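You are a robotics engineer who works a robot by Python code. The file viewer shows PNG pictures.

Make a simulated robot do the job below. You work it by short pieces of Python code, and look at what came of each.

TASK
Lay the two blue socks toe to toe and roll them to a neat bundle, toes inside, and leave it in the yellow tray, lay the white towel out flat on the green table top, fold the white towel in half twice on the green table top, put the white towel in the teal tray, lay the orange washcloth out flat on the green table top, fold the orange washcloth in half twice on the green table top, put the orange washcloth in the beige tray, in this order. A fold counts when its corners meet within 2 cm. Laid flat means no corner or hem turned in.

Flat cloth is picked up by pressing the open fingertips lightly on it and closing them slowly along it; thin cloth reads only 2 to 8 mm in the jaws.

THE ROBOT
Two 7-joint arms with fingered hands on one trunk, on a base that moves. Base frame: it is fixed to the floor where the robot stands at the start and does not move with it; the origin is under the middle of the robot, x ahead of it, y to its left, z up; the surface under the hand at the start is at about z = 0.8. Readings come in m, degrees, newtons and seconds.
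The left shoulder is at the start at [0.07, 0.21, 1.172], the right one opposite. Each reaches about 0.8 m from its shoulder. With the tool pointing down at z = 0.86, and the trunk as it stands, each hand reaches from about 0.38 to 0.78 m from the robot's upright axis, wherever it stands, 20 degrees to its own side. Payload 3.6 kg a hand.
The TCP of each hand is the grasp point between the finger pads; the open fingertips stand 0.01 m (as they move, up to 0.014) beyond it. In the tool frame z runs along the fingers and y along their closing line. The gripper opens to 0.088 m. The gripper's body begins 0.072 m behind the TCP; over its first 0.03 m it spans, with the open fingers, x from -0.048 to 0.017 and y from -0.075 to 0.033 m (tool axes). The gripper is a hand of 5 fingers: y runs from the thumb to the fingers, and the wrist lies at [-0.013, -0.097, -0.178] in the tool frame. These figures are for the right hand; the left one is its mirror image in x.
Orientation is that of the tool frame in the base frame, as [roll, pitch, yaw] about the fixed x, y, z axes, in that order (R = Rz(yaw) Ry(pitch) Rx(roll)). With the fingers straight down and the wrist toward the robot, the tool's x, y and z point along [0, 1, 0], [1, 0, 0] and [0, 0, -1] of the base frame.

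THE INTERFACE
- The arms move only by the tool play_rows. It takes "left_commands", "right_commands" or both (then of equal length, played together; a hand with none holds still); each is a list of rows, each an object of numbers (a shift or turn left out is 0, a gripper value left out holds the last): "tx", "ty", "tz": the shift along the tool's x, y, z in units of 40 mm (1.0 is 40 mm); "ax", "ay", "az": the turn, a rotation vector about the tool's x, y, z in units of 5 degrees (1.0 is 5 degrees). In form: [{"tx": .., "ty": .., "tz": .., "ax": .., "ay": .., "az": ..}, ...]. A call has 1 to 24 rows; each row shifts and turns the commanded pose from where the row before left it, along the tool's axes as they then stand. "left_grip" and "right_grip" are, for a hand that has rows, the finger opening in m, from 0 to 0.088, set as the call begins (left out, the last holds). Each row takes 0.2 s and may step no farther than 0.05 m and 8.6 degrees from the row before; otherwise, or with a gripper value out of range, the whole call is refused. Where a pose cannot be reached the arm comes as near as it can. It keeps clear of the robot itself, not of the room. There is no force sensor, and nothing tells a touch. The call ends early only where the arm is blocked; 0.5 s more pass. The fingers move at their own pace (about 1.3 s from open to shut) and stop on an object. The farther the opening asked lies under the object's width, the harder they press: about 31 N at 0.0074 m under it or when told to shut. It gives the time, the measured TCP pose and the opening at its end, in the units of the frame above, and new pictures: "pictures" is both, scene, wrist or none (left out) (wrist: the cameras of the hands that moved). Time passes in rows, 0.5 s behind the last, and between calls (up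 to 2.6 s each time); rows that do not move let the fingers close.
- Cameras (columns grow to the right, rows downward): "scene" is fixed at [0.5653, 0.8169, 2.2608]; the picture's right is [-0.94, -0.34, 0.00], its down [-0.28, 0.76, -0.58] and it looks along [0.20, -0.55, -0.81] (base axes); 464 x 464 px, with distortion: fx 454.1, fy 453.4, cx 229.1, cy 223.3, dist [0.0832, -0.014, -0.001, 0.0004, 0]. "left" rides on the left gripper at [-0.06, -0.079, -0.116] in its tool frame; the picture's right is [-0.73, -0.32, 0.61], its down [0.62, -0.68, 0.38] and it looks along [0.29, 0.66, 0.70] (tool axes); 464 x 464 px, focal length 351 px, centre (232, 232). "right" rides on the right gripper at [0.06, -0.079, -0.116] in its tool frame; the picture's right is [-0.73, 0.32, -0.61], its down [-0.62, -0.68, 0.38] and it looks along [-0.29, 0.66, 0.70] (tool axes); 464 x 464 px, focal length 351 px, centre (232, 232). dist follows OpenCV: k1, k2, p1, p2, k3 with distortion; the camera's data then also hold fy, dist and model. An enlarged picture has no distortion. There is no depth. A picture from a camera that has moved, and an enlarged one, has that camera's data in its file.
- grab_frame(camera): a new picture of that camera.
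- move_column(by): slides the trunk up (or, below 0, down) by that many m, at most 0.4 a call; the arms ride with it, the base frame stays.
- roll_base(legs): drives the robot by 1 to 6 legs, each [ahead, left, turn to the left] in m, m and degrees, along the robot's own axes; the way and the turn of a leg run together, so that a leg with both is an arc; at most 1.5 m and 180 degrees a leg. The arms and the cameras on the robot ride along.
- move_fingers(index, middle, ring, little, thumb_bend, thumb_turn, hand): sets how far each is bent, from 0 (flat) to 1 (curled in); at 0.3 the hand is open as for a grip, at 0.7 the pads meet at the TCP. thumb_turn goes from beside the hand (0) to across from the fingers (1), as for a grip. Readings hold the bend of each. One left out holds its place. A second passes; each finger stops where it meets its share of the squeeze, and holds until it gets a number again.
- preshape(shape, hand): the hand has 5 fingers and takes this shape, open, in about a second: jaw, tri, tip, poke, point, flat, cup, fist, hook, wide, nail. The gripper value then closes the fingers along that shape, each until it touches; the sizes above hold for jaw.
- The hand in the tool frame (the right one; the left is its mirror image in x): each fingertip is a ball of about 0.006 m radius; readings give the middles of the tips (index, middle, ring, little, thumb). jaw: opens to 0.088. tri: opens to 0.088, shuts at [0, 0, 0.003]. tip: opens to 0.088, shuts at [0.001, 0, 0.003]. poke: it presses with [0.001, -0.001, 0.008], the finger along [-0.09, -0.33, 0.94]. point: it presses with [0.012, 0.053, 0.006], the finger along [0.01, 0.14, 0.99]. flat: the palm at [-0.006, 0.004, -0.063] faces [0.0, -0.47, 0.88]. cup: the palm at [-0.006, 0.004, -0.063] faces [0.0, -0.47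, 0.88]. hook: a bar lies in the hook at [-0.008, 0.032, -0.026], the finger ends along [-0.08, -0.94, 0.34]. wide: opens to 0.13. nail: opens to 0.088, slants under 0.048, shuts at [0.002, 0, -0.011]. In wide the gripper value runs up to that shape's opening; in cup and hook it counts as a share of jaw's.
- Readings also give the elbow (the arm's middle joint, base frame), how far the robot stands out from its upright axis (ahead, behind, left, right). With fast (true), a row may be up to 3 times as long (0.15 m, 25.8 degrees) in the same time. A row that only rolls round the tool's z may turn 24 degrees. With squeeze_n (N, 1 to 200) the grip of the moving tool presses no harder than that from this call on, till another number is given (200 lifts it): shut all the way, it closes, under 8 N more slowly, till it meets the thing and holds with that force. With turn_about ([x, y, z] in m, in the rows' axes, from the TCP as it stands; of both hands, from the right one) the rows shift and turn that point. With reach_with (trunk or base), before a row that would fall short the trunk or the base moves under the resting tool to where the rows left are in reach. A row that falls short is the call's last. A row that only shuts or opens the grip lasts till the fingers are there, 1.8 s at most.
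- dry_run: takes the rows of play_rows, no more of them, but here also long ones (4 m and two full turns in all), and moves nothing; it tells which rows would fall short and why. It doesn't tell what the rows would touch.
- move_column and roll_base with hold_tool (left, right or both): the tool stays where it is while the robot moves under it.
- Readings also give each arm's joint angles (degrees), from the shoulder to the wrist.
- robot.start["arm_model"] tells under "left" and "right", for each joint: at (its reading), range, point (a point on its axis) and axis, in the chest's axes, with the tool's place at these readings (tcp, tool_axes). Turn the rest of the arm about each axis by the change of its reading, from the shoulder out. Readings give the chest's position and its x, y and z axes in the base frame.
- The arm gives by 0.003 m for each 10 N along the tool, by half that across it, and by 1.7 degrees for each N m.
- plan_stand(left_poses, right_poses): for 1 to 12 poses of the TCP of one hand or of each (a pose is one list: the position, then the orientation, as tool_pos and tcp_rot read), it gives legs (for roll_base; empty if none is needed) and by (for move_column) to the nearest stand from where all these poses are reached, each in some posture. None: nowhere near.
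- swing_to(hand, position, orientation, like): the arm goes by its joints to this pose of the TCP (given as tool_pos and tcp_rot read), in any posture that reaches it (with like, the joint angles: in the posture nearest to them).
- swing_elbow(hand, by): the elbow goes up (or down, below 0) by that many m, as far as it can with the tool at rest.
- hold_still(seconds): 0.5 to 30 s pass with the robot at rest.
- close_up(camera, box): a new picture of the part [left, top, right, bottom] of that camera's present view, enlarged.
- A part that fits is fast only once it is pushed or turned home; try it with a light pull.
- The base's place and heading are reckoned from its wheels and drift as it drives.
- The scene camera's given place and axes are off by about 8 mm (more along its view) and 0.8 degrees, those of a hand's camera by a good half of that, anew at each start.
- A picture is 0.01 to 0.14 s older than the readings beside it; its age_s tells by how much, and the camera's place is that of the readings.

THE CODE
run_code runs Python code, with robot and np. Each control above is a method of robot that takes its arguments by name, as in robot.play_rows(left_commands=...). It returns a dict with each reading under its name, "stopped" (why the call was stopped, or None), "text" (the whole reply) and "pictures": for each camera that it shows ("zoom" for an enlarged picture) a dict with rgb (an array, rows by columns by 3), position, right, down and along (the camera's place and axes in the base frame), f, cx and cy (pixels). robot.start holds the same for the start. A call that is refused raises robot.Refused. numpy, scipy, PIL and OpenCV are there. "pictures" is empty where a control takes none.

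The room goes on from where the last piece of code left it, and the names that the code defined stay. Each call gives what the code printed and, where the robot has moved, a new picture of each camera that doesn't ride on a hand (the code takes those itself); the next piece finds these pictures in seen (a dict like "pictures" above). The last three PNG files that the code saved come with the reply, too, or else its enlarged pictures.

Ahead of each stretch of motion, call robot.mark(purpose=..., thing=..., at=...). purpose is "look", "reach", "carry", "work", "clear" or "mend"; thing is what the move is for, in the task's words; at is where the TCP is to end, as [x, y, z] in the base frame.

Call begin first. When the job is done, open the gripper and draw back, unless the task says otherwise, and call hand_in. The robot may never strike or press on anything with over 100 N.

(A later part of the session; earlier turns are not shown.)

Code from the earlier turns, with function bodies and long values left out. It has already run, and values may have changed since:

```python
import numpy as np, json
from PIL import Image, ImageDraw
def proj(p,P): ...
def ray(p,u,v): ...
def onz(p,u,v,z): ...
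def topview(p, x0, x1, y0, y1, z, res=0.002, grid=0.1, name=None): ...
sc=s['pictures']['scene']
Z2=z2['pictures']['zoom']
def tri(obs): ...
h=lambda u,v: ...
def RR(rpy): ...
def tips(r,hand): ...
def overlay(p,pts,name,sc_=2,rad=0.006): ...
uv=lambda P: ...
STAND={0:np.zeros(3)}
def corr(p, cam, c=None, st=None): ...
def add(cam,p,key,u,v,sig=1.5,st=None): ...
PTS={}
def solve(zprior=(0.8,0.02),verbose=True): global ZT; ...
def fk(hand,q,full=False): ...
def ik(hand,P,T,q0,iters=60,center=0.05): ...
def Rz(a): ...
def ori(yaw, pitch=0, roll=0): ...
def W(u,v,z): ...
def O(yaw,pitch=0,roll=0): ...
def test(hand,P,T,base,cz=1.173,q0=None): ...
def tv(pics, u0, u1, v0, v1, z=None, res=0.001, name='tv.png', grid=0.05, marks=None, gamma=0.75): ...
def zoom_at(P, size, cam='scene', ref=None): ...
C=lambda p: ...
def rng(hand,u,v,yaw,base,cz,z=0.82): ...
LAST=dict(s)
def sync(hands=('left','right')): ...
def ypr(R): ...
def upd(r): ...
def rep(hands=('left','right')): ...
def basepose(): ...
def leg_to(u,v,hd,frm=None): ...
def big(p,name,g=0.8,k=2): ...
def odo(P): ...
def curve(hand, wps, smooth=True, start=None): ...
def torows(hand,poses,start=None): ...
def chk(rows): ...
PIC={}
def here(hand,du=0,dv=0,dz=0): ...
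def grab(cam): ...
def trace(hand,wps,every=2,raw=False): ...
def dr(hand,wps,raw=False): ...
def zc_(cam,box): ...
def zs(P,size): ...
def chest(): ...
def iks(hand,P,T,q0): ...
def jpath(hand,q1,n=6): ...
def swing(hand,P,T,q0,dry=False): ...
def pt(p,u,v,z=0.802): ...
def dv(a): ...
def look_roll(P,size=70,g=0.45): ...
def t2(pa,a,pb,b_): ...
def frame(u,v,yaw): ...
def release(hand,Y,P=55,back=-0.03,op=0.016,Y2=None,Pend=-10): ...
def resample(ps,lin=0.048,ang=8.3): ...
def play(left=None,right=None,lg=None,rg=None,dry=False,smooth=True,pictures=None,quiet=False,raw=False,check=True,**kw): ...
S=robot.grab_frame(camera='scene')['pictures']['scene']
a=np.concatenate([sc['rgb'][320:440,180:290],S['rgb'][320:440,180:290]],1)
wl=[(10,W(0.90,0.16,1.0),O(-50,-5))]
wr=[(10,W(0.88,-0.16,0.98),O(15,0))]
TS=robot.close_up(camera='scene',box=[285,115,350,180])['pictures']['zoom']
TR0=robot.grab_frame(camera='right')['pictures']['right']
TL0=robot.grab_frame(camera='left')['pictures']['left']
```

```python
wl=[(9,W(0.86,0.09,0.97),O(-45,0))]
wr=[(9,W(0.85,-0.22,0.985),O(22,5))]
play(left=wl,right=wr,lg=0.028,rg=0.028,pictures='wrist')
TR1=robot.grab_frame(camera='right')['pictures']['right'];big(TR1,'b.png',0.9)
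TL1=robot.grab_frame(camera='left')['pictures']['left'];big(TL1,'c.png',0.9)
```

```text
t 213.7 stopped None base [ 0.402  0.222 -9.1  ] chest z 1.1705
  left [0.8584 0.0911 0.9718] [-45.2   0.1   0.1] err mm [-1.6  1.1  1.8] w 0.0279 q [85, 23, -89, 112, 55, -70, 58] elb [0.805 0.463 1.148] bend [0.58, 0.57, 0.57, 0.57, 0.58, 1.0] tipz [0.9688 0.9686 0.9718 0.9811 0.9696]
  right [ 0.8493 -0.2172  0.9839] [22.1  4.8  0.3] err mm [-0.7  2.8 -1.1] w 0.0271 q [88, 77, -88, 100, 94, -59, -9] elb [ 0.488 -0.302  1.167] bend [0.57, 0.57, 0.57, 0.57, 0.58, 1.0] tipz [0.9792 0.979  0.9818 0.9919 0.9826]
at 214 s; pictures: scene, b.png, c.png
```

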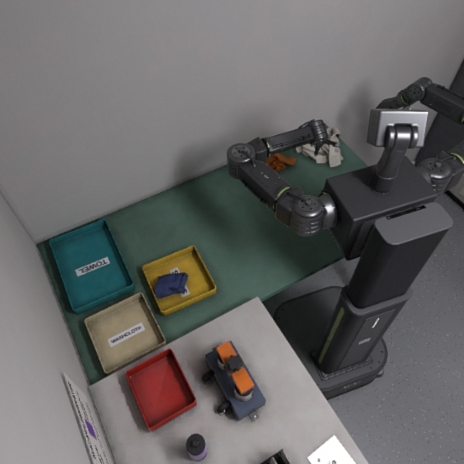

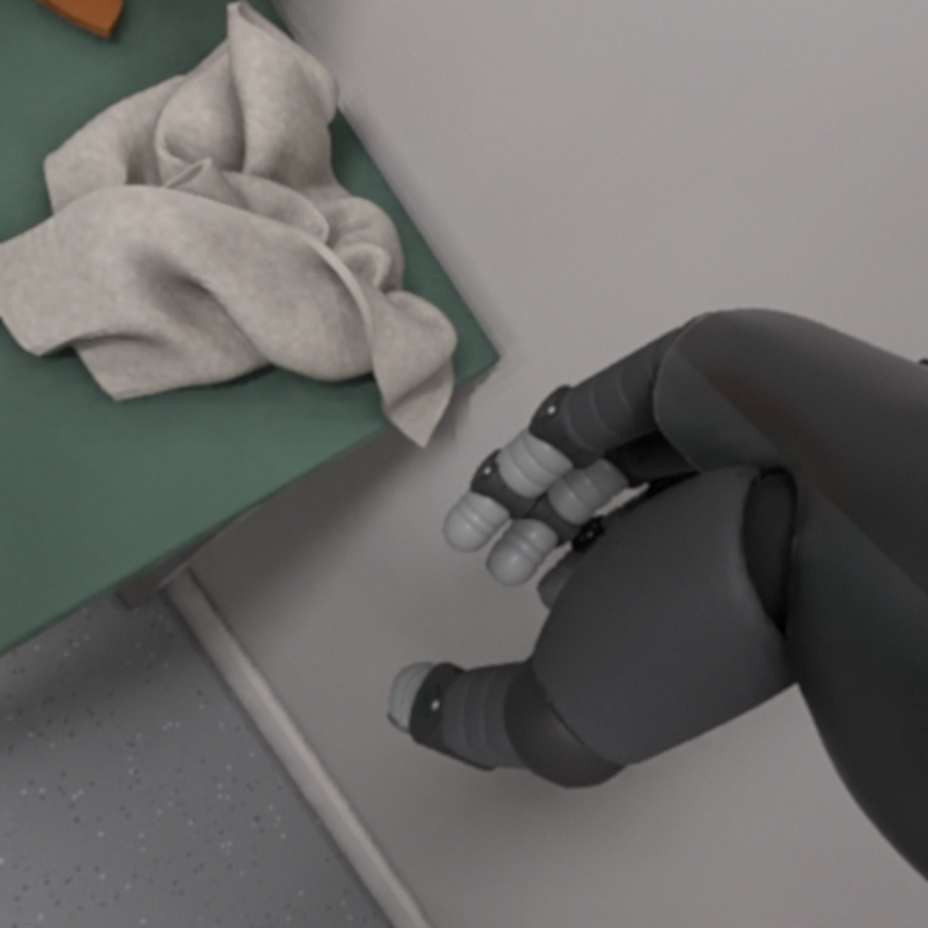

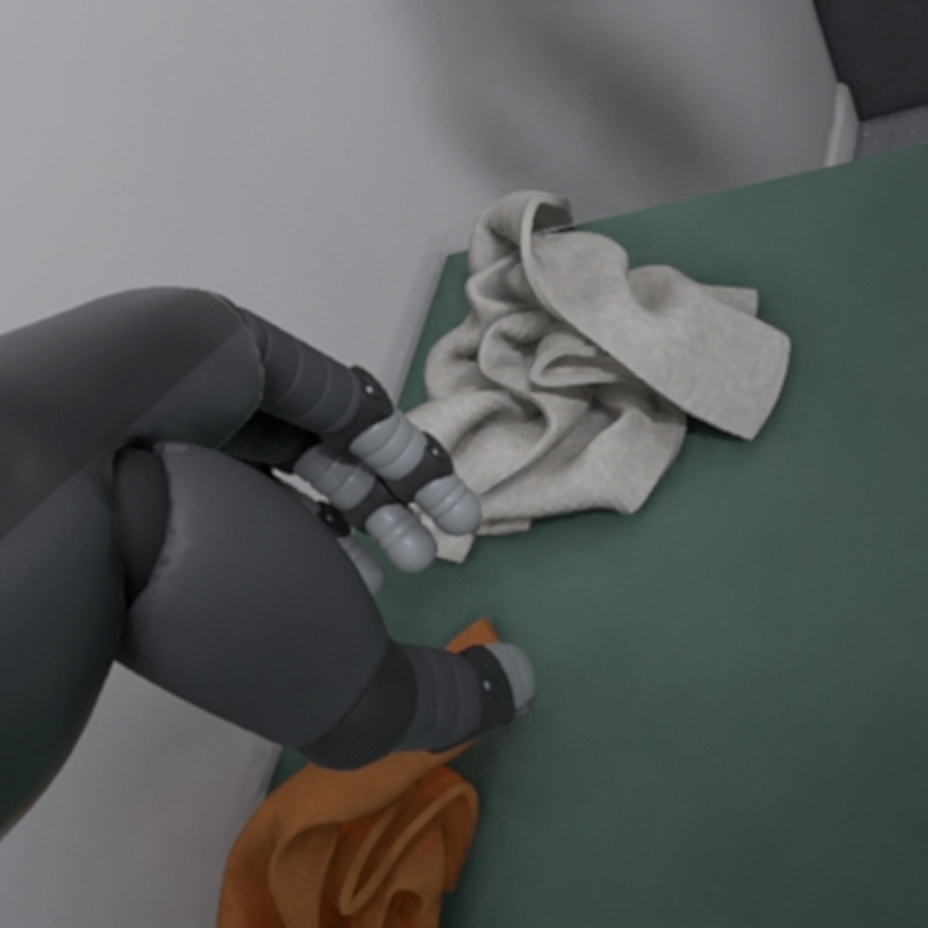

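```python
add('right',TR1,'tc',*h(499,355),1.5);add('left',TL1,'tc',*h(447,255),1.5);add('scene',TS,'tc',*h(561,113),3)
add('left',TL1,'t1',*h(752,440),1.5);add('scene',TS,'t1',*h(645,742),3)
add('right',TR1,'w2',*h(107,37),1.5);add('left',TL1,'w2',*h(487,618),1.5);add('scene',TS,'w2',*h(165,613),3)
add('right',TR1,'t5',*h(115,400),1.5);add('left',TL1,'t5',*h(757,289),1.5);add('scene',TS,'t5',*h(830,627),3)
add('right',TR0,'w1',*h(424,236),2);add('left',TL0,'w1',*h(713,403),2)
solve(zprior=(0.799,0.001))
R_=corr(TR1,'right');L_=corr(TL1,'left');S_=C(TS)
print({k:uv(odo(PTS[k])).tolist() for k in('tc','t1','t5','w1','w2')})
print('t2',t2(R_,(422,447),S_,(765,312)),t2(R_,(422,447),S_,(786,290)),t2(R_,(422,447),L_,(573,224)))
print('mid',t2(R_,(385,415),S_,(786,290)),t2(R_,(385,415),L_,(569,203)),t2(R_,(365,300),S_,(750,260)),t2(R_,(365,300),L_,(535,200)),t2(R_,(310,238),S_,(660,320)),t2(R_,(150,185),S_,(628,470)))
big(zc_('right',[150,100,270,220]),'a.png',0.9);big(zc_('left',[220,80,310,170]),'b.png',0.9)
```

```text
ZT 0.7991 +- 0.0009
{'scene': array([-0.0009, -0.0008,  0.012 , -0.0053, -0.0121, -0.0031]), 'left': array([ 0.0022,  0.0016,  0.0037, -0.0023,  0.0021,  0.0007]), 'right': array([-0.0011, -0.0029,  0.0031,  0.0016, -0.0006,  0.0043])} {0: array([0., 0., 0.]), 1: array([-0.0116, -0.0029, -0.0024]), 2: array([-0.0095,  0.0029, -0.0105])}
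big [] rms 0.31
{'tc': [1.109, -0.157, 0.8], 't1': [0.872, -0.018, 0.801], 't5': [0.883, -0.094, 0.802], 'w1': [0.947, 0.299, 0.801], 'w2': [0.983, 0.081, 0.804]}
t2 (array([ 1.026, -0.18 ,  0.778]), 0.0049) (array([ 1.018, -0.18 ,  0.791]), 0.0027) (array([ 1.026, -0.18 ,  0.78 ]), 0.0036)
mid (array([ 0.993, -0.156,  0.818]), 0.0016) (array([ 0.992, -0.156,  0.82 ]), 0.0022) (array([ 0.972, -0.114,  0.872]), 0.0016) (array([ 0.972, -0.114,  0.872]), 0.0011) (array([ 0.968, -0.078,  0.867]), 0.0018) (array([ 0.922, -0.036,  0.861]), 0.0015)
at 214 s; pictures: a.png, b.png
```

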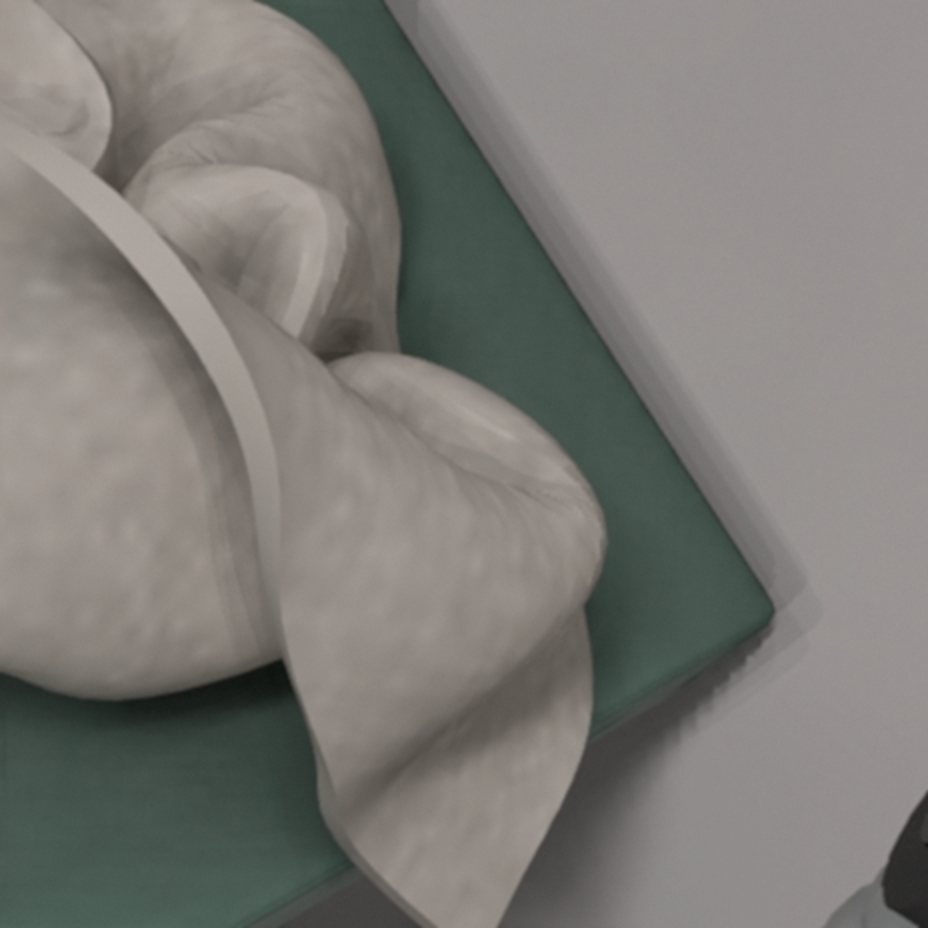

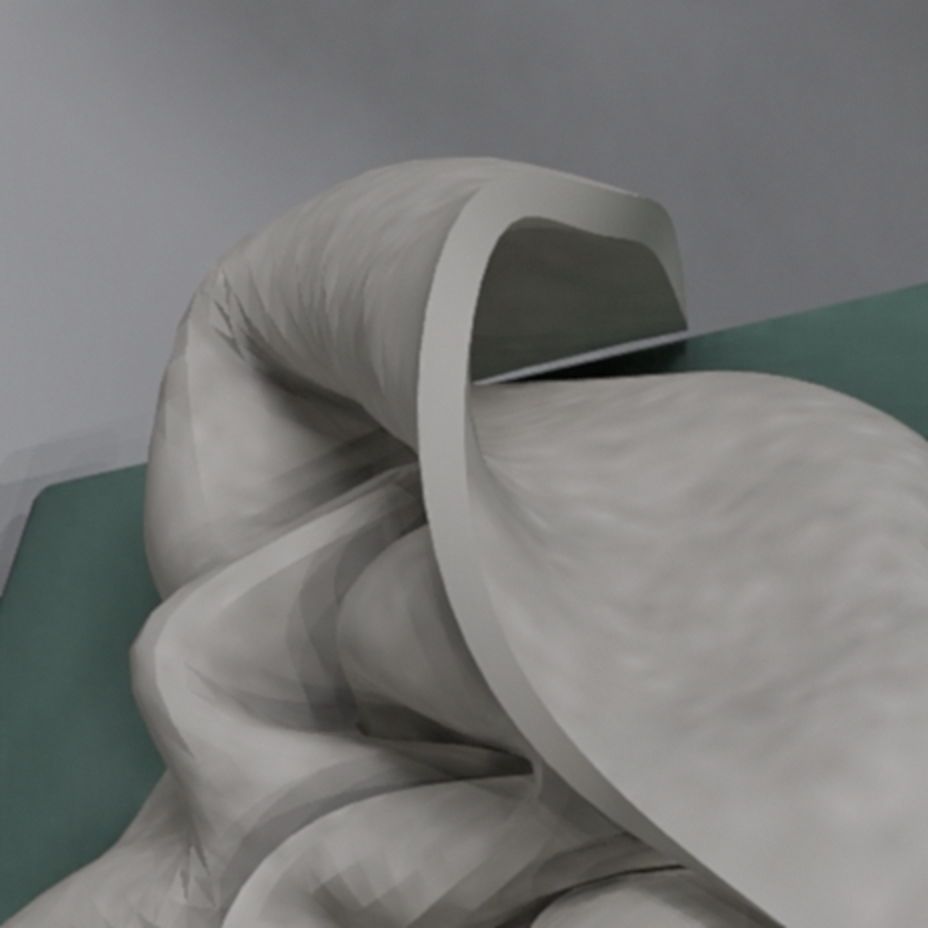

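```python
sync()
robot.mark(purpose='reach',thing='white towel (two corners)',at=W(1.007,-0.173,0.812).tolist())
wr=[(7,W(0.995,-0.18,0.885),O(-33,0)),(3,W(1.001,-0.176,0.845),O(-33,0))]
wl=[(10,W(0.875,0.03,0.875),O(-98,-12,15))]
play(left=wl,right=wr,rg=0.072,pictures='wrist')
big(PIC['right'],'a.png',0.9);big(PIC['left'],'b.png',0.9)
```

```text
t 217.4 stopped None base [ 0.402  0.222 -9.1  ] chest z 1.1704
  left [0.8746 0.0294 0.8731] [-97.7 -12.2  15. ] err mm [-0.4 -0.6 -1.9] w 0.0279 q [82, 18, -106, 91, 82, -21, -20] elb [0.805 0.437 1.12 ] bend [0.58, 0.57, 0.57, 0.57, 0.58, 1.0] tipz [0.8731 0.8765 0.8837 0.8957 0.8668]
  right [ 1.0012 -0.1782  0.8431] [-33.1  -0.2  -0.5] err mm [ 0.2 -2.2 -1.9] w 0.0732 q [76, 42, -95, 74, 46, -57, 73] elb [ 0.642 -0.217  1.108] bend [0.37, 0.38, 0.38, 0.39, 0.36, 0.98] tipz [0.8388 0.8402 0.8437 0.8562 0.8399]
at 217 s; pictures: scene, a.png, b.png
```

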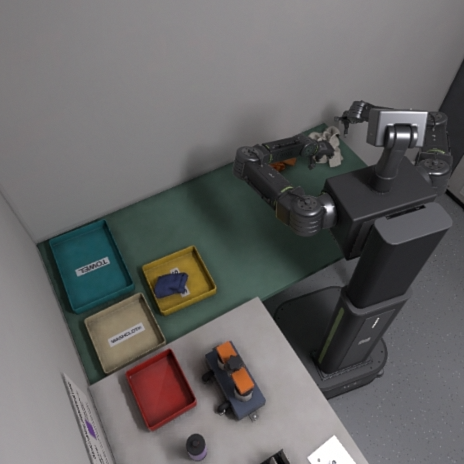

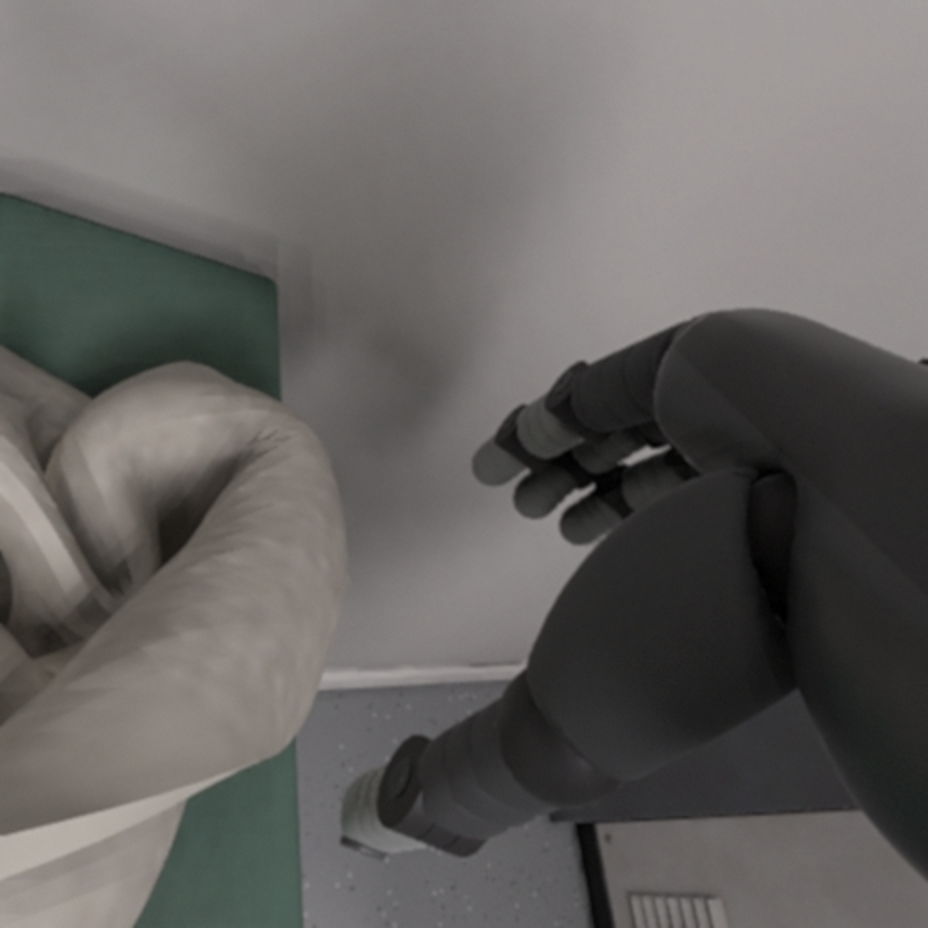

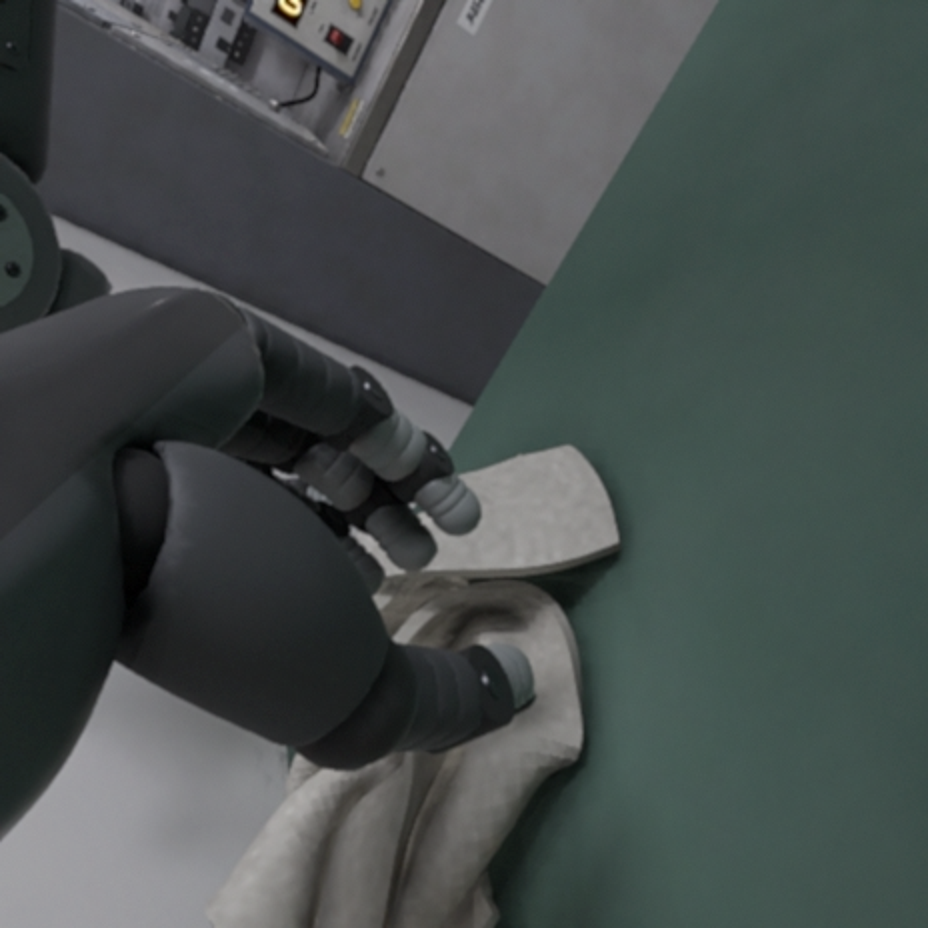

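```python
sync()
print('lower hem',pt(PIC['left'],575,620,0.805),pt(PIC['left'],582,750,0.805),'t1',pt(PIC['left'],620,548,0.802))
play(right=[(3,W(0.998,-0.180,0.814),O(-40)),(3,W(1.026,-0.177,0.813),O(-50))],pictures='wrist');big(PIC['right'],'a.png',0.9)
play(right=[(3,W(1.019,-0.168,0.812),O(-50)),(3,W(1.019,-0.168,0.812),O(-50))],rg=0,squeeze_n=15,pictures='wrist');big(PIC['right'],'b.png',0.9)
```

```text
lower hem [ 0.899 -0.011] [0.919 0.021] t1 [ 0.874 -0.017]
t 219.3 stopped None base [ 0.402  0.222 -9.1  ] chest z 1.1704
  right [ 1.0261 -0.1766  0.8139] [-50.    0.3   0.4] err mm [0.1 0.4 0.9] w 0.0732 q [73, 30, -92, 56, 45, -63, 84] elb [ 0.679 -0.171  1.088] bend [0.37, 0.38, 0.38, 0.39, 0.36, 0.98] tipz [0.8093 0.8105 0.8138 0.8261 0.811 ]
t 221.1 stopped None base [ 0.402  0.222 -9.1  ] chest z 1.1704
  right [ 1.0194 -0.1687  0.812 ] [-50.    0.2   0.4] err mm [ 0.4 -0.7  0. ] w 0.0302 q [72, 32, -92, 60, 43, -64, 86] elb [ 0.674 -0.176  1.088] bend [0.58, 0.6, 0.6, 0.62, 0.54, 1.0] tipz [0.8091 0.809  0.8121 0.821  0.8091]
at 221 s; pictures: scene, a.png, b.png
```

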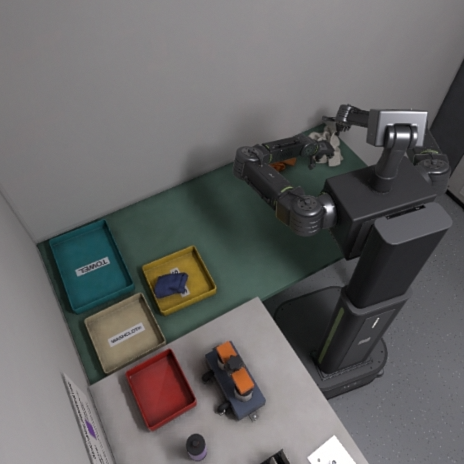

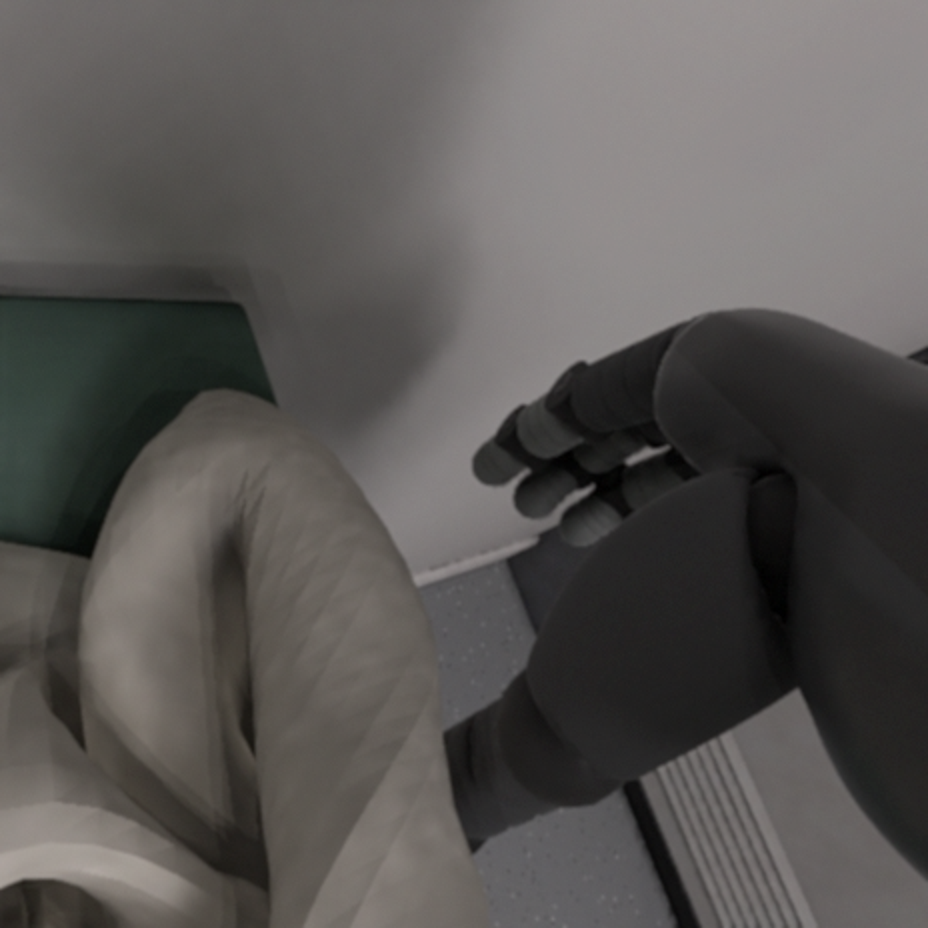

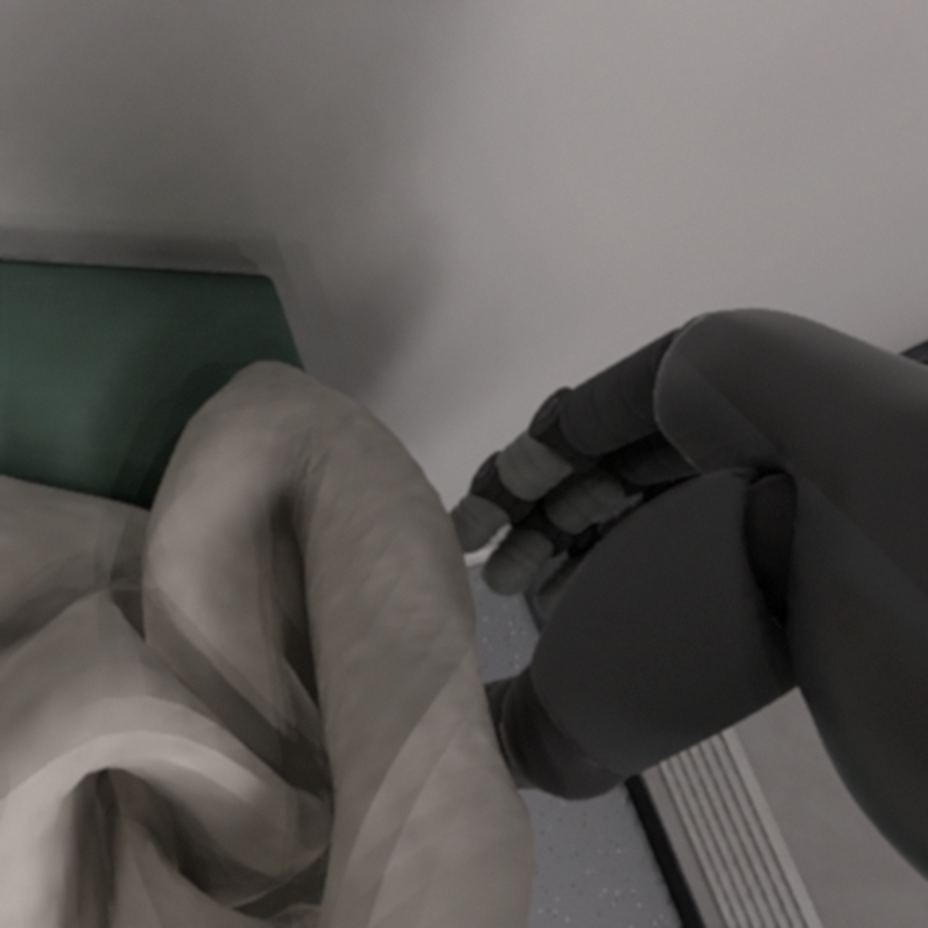

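```python
print(LAST['text'])
pr=grab('right'); pl=grab('left')
big(pr,'r.png'); big(pl,'l.png')
z=zs(W(0.98,-0.1,0.82),90)
big(z,'z.png')
```

```text
time: 221.1
left_tool_pos: [0.6889, -0.5398, 0.8732]
left_tcp_rot: [167.8, -15.0, -47.7]
left_width: 0.0279
left_shape: jaw
left_bend: [0.58, 0.57, 0.57, 0.57, 0.58, 1.0]
left_fingertips: [[-0.005, 0.0202, 0.003], [0.0091, 0.0201, 0.0032], [0.0247, 0.0207, 0.0], [0.0362, 0.022, -0.0093], [0.0002, -0.0208, 0.0022]]
left_joint angles: [82.2, 18.0, -105.9, 91.1, 82.5, -21.1, -20.4]
left_elbow: [0.8979, -0.1829, 1.1203]
right_tool_pos: [0.6725, -0.7845, 0.812]
right_tcp_rot: [-179.8, -0.4, 0.0]
right_width: 0.0302
right_shape: jaw
right_bend: [0.58, 0.6, 0.6, 0.62, 0.54, 1.0]
right_fingertips: [[0.0049, 0.0197, 0.0029], [-0.0092, 0.017, 0.0029], [-0.023, 0.0178, -0.0003], [-0.0366, 0.0163, -0.0093], [-0.0003, -0.0261, 0.003]]
right_joint angles: [72.3, 31.5, -92.3, 60.4, 43.4, -64.4, 86.1]
right_elbow: [0.4032, -0.5683, 1.0881]
right joints allow a turn about the tool's z of: [40.0, -50.0]
trunk travel left (down, up): [-0.705, 0.235]
robot x, y, heading: [0.4502, -0.0885, -49.1]
stands out: [0.711, 0.267, 0.345, 0.411]
chest position: [0.4512, -0.0939, 1.1704]
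chest axes: [[0.6532, -0.7572, -0.0036], [0.7572, 0.6532, 0.0007], [0.0018, -0.0032, 1.0]]
at 223 s; pictures: r.png, l.png, z.png
```

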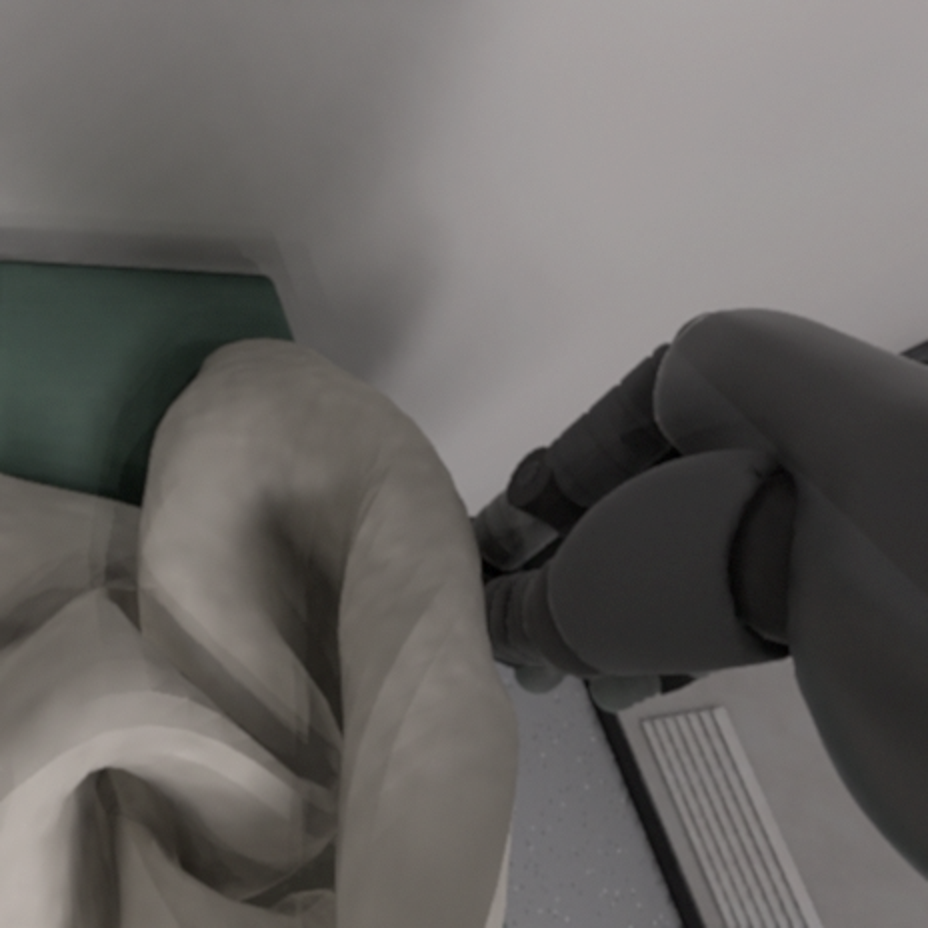

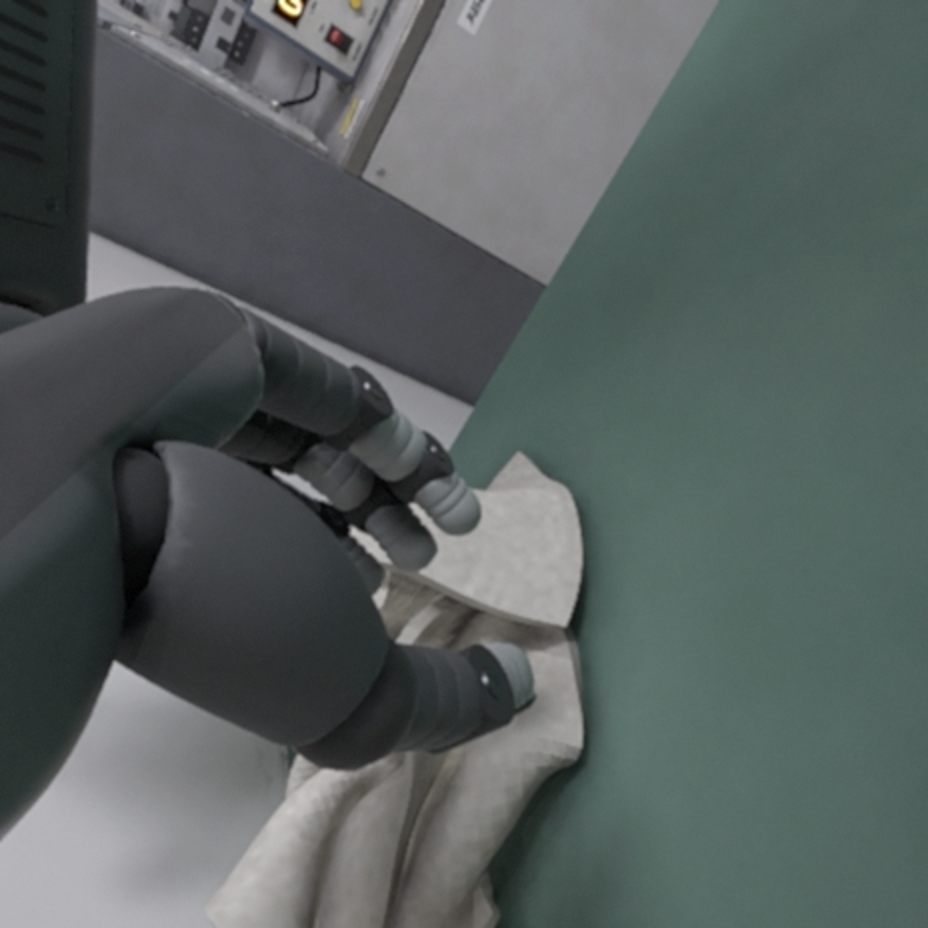

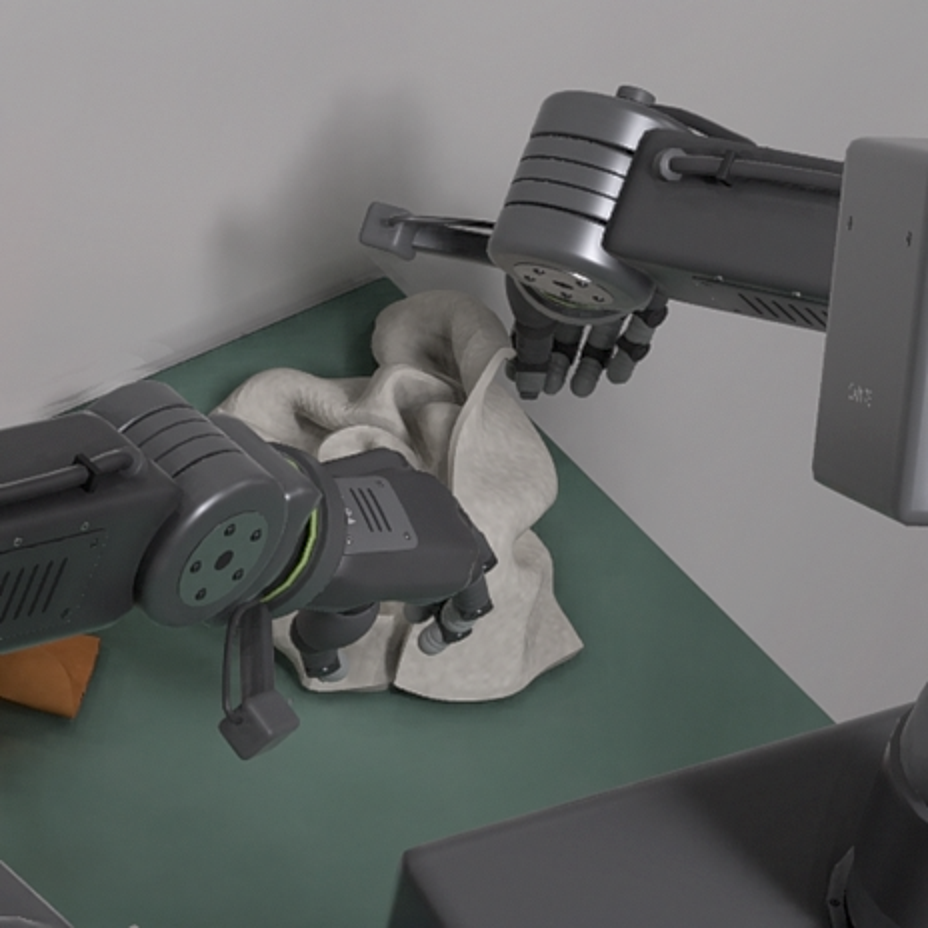

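```python
r=robot.grab_frame(camera='right'); print(r['text'])
z=zs(W(1.02,-0.16,0.825),45)
big(z,'z.png',0.8)
z2=zc_('right',[190,220,350,380]); big(z2,'z2.png',0.6)
```

```text
taken
at 223 s; pictures: z.png, z2.png
```

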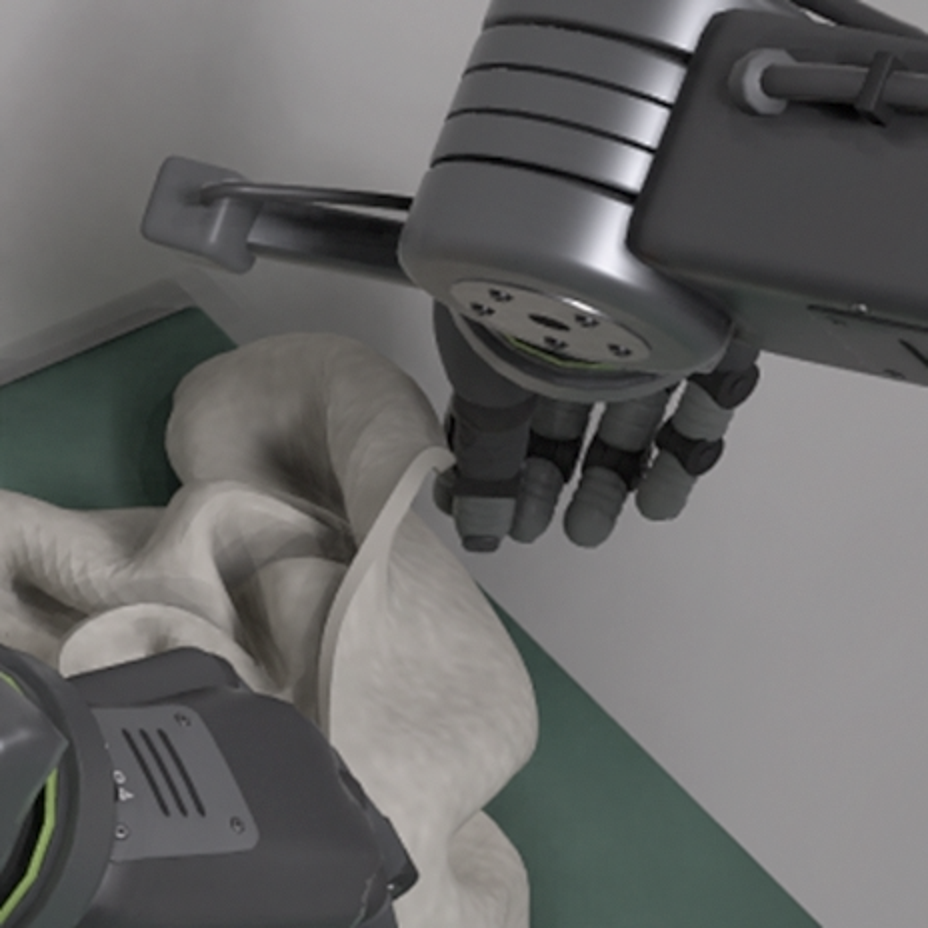

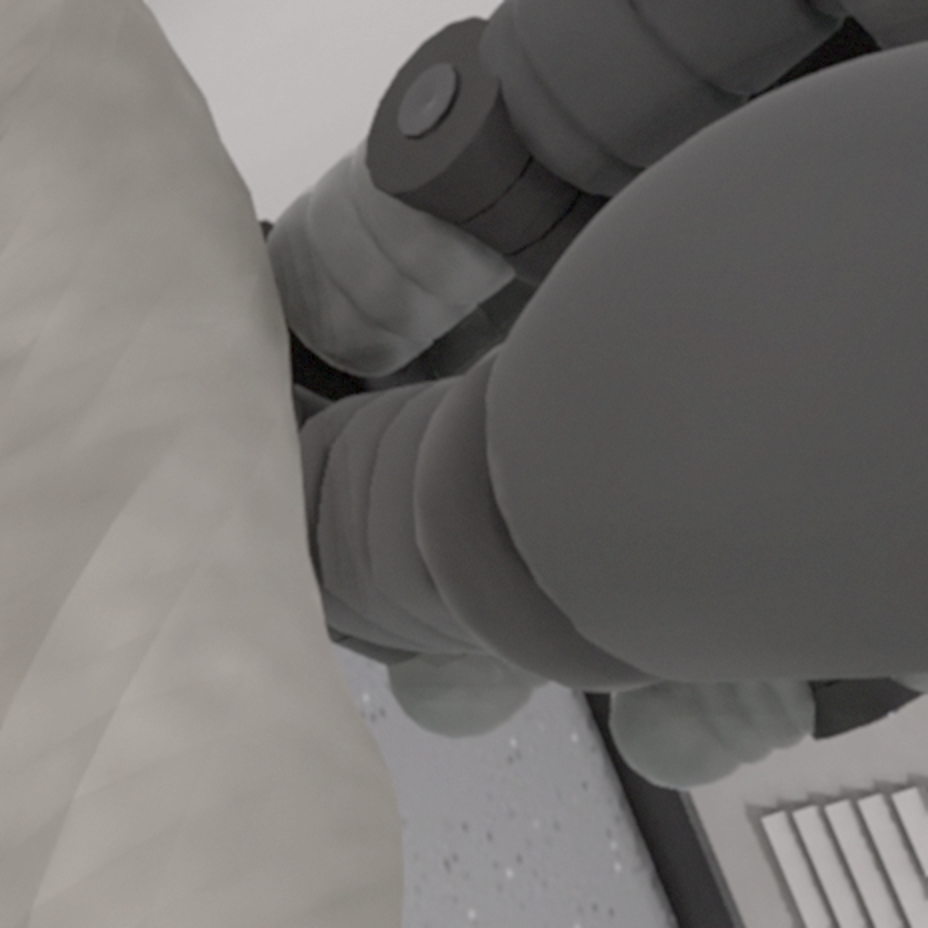

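```python
r=upd(robot.hold_still(seconds=0.5)); print(r['right_width'],r['right_bend'],r['right_fingertips'],uv(np.array(r['right_tool_pos'])))
pr=grab('right')
z=zs(W(1.02,-0.16,0.825),22)
overlay(z,tips(LAST,'right'),'z.png')
z2=zc_('right',[130,160,430,460]); big(z2,'z2.png',0.8)
print(uv(pr['position']))
```

```text
0.0 [0.7, 0.71, 0.72, 0.72, 0.7, 1.0] [[0.007, 0.001, 0.003], [-0.0063, -0.0009, 0.004], [-0.0229, -0.0011, 0.0013], [-0.0359, -0.0003, -0.0104], [0.0001, -0.0019, 0.0035]] [ 1.019 -0.169  0.812]
[ 1.017 -0.072  0.929]
at 223 s; pictures: scene, z.png, z2.png
```

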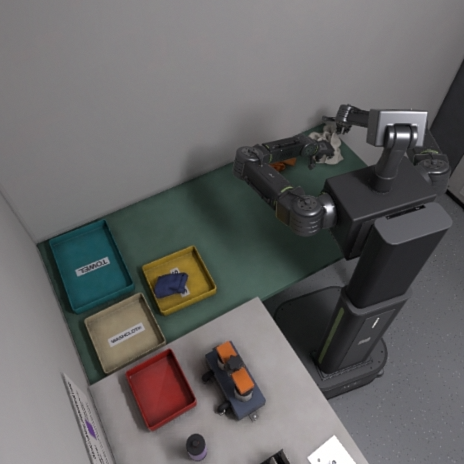

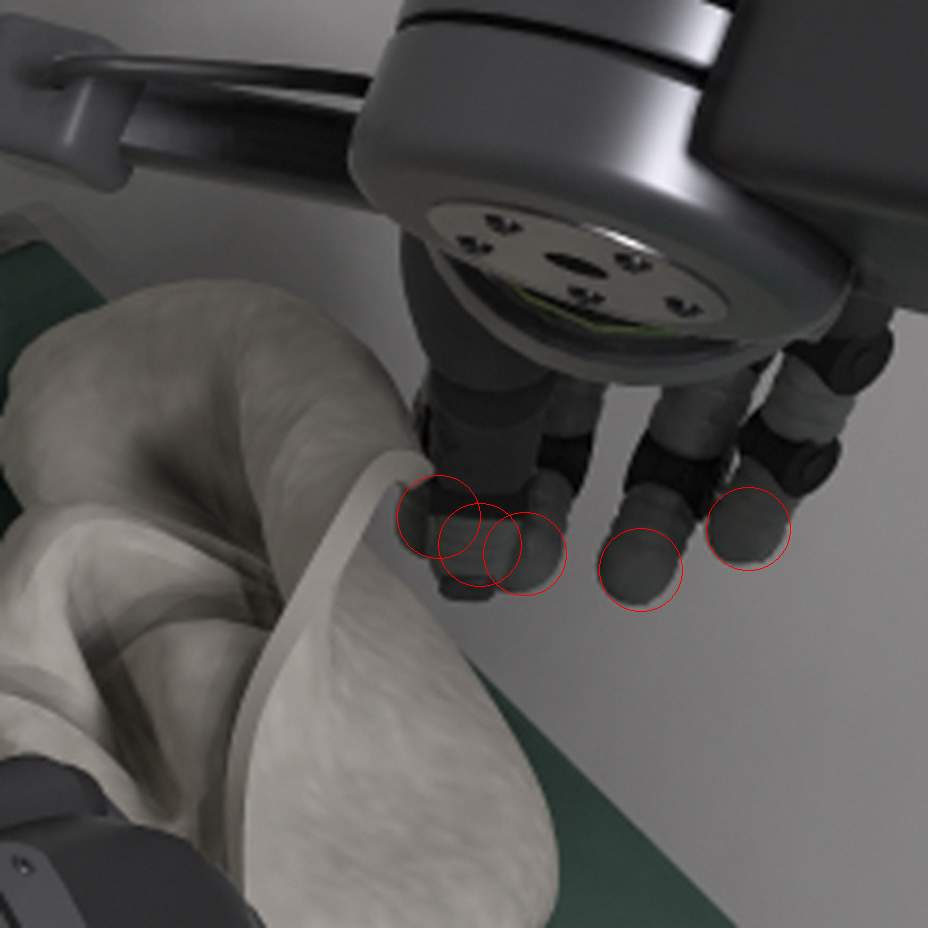

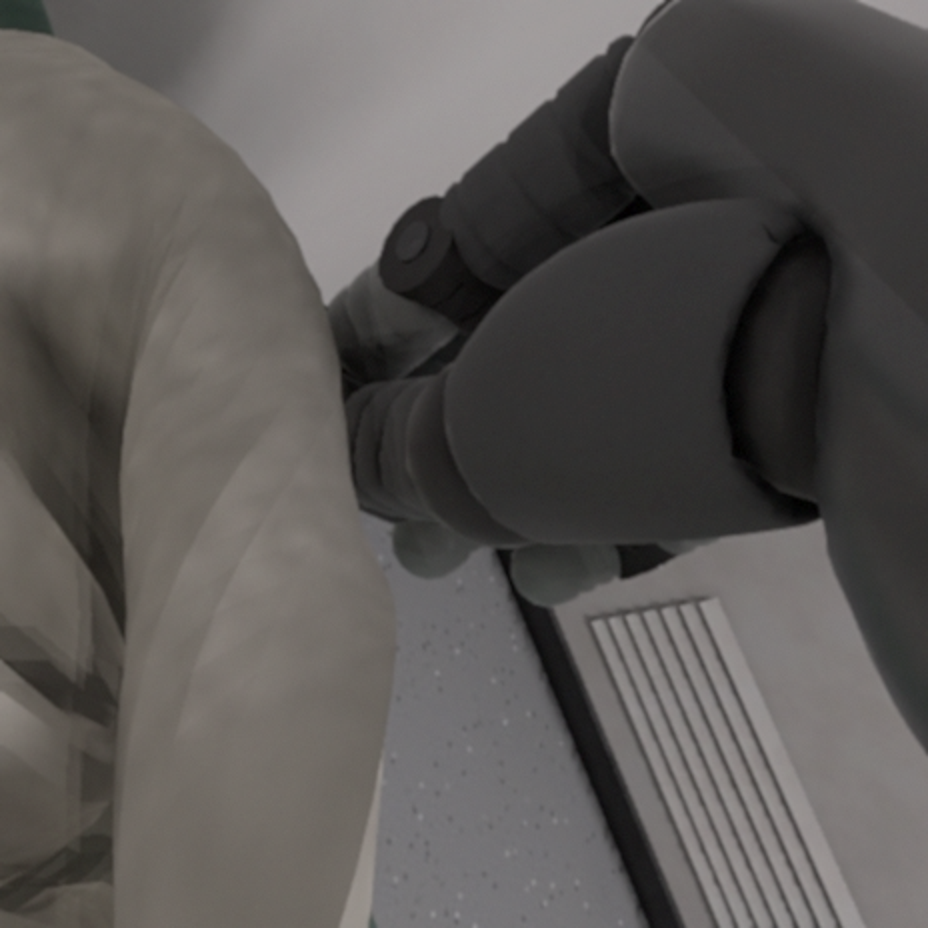

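```python
for q in [(392,600),(385,740),(370,540),(350,480),(335,330)]:
    for s in [(395,458),(425,468)]:
        print(q,s,t2(z2,q,z,s))
def epi(pa,ua,pb,name,zs_=np.arange(0.78,0.90,0.01)):
    pts=np.array([onz(pa,*h(*ua),zz) for zz in zs_])
    im=Image.fromarray((255*(pb['rgb']/255.)**0.7).astype(np.uint8)).resize((928,928),Image.BICUBIC);d=ImageDraw.Draw(im)
    for zz,(u,v) in zip(zs_,proj(pb,pts)):
        u=(u+.5)*2;v=(v+.5)*2;d.ellipse([u-2,v-2,u+2,v+2],outline=(255,0,0));d.text((u+4,v-4),'%.2f'%zz,fill=(255,255,0))
    im.save(name)
epi(z,(395,458),pr,'e1.png');epi(z,(430,470),pr,'e2.png')
pl=grab('left')
epi(z,(395,458),pl,'e3.png')
```

```text
(392, 600) (395, 458) (array([ 1.005, -0.134,  0.854]), 0.0022)
(392, 600) (425, 468) (array([ 1.004, -0.139,  0.85 ]), 0.0014)
(385, 740) (395, 458) (array([ 0.998, -0.125,  0.862]), 0.0001)
(385, 740) (425, 468) (array([ 0.996, -0.129,  0.858]), 0.001)
(370, 540) (395, 458) (array([ 1.009, -0.139,  0.848]), 0.0024)
(370, 540) (425, 468) (array([ 1.009, -0.144,  0.844]), 0.0016)
(350, 480) (395, 458) (array([ 1.015, -0.144,  0.842]), 0.0027)
(350, 480) (425, 468) (array([ 1.015, -0.15 ,  0.836]), 0.0019)
(335, 330) (395, 458) (array([ 1.032, -0.163,  0.823]), 0.0058)
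(335, 330) (425, 468) (array([ 1.033, -0.171,  0.816]), 0.0052)
at 223 s; pictures: e1.png, e2.png, e3.png
```

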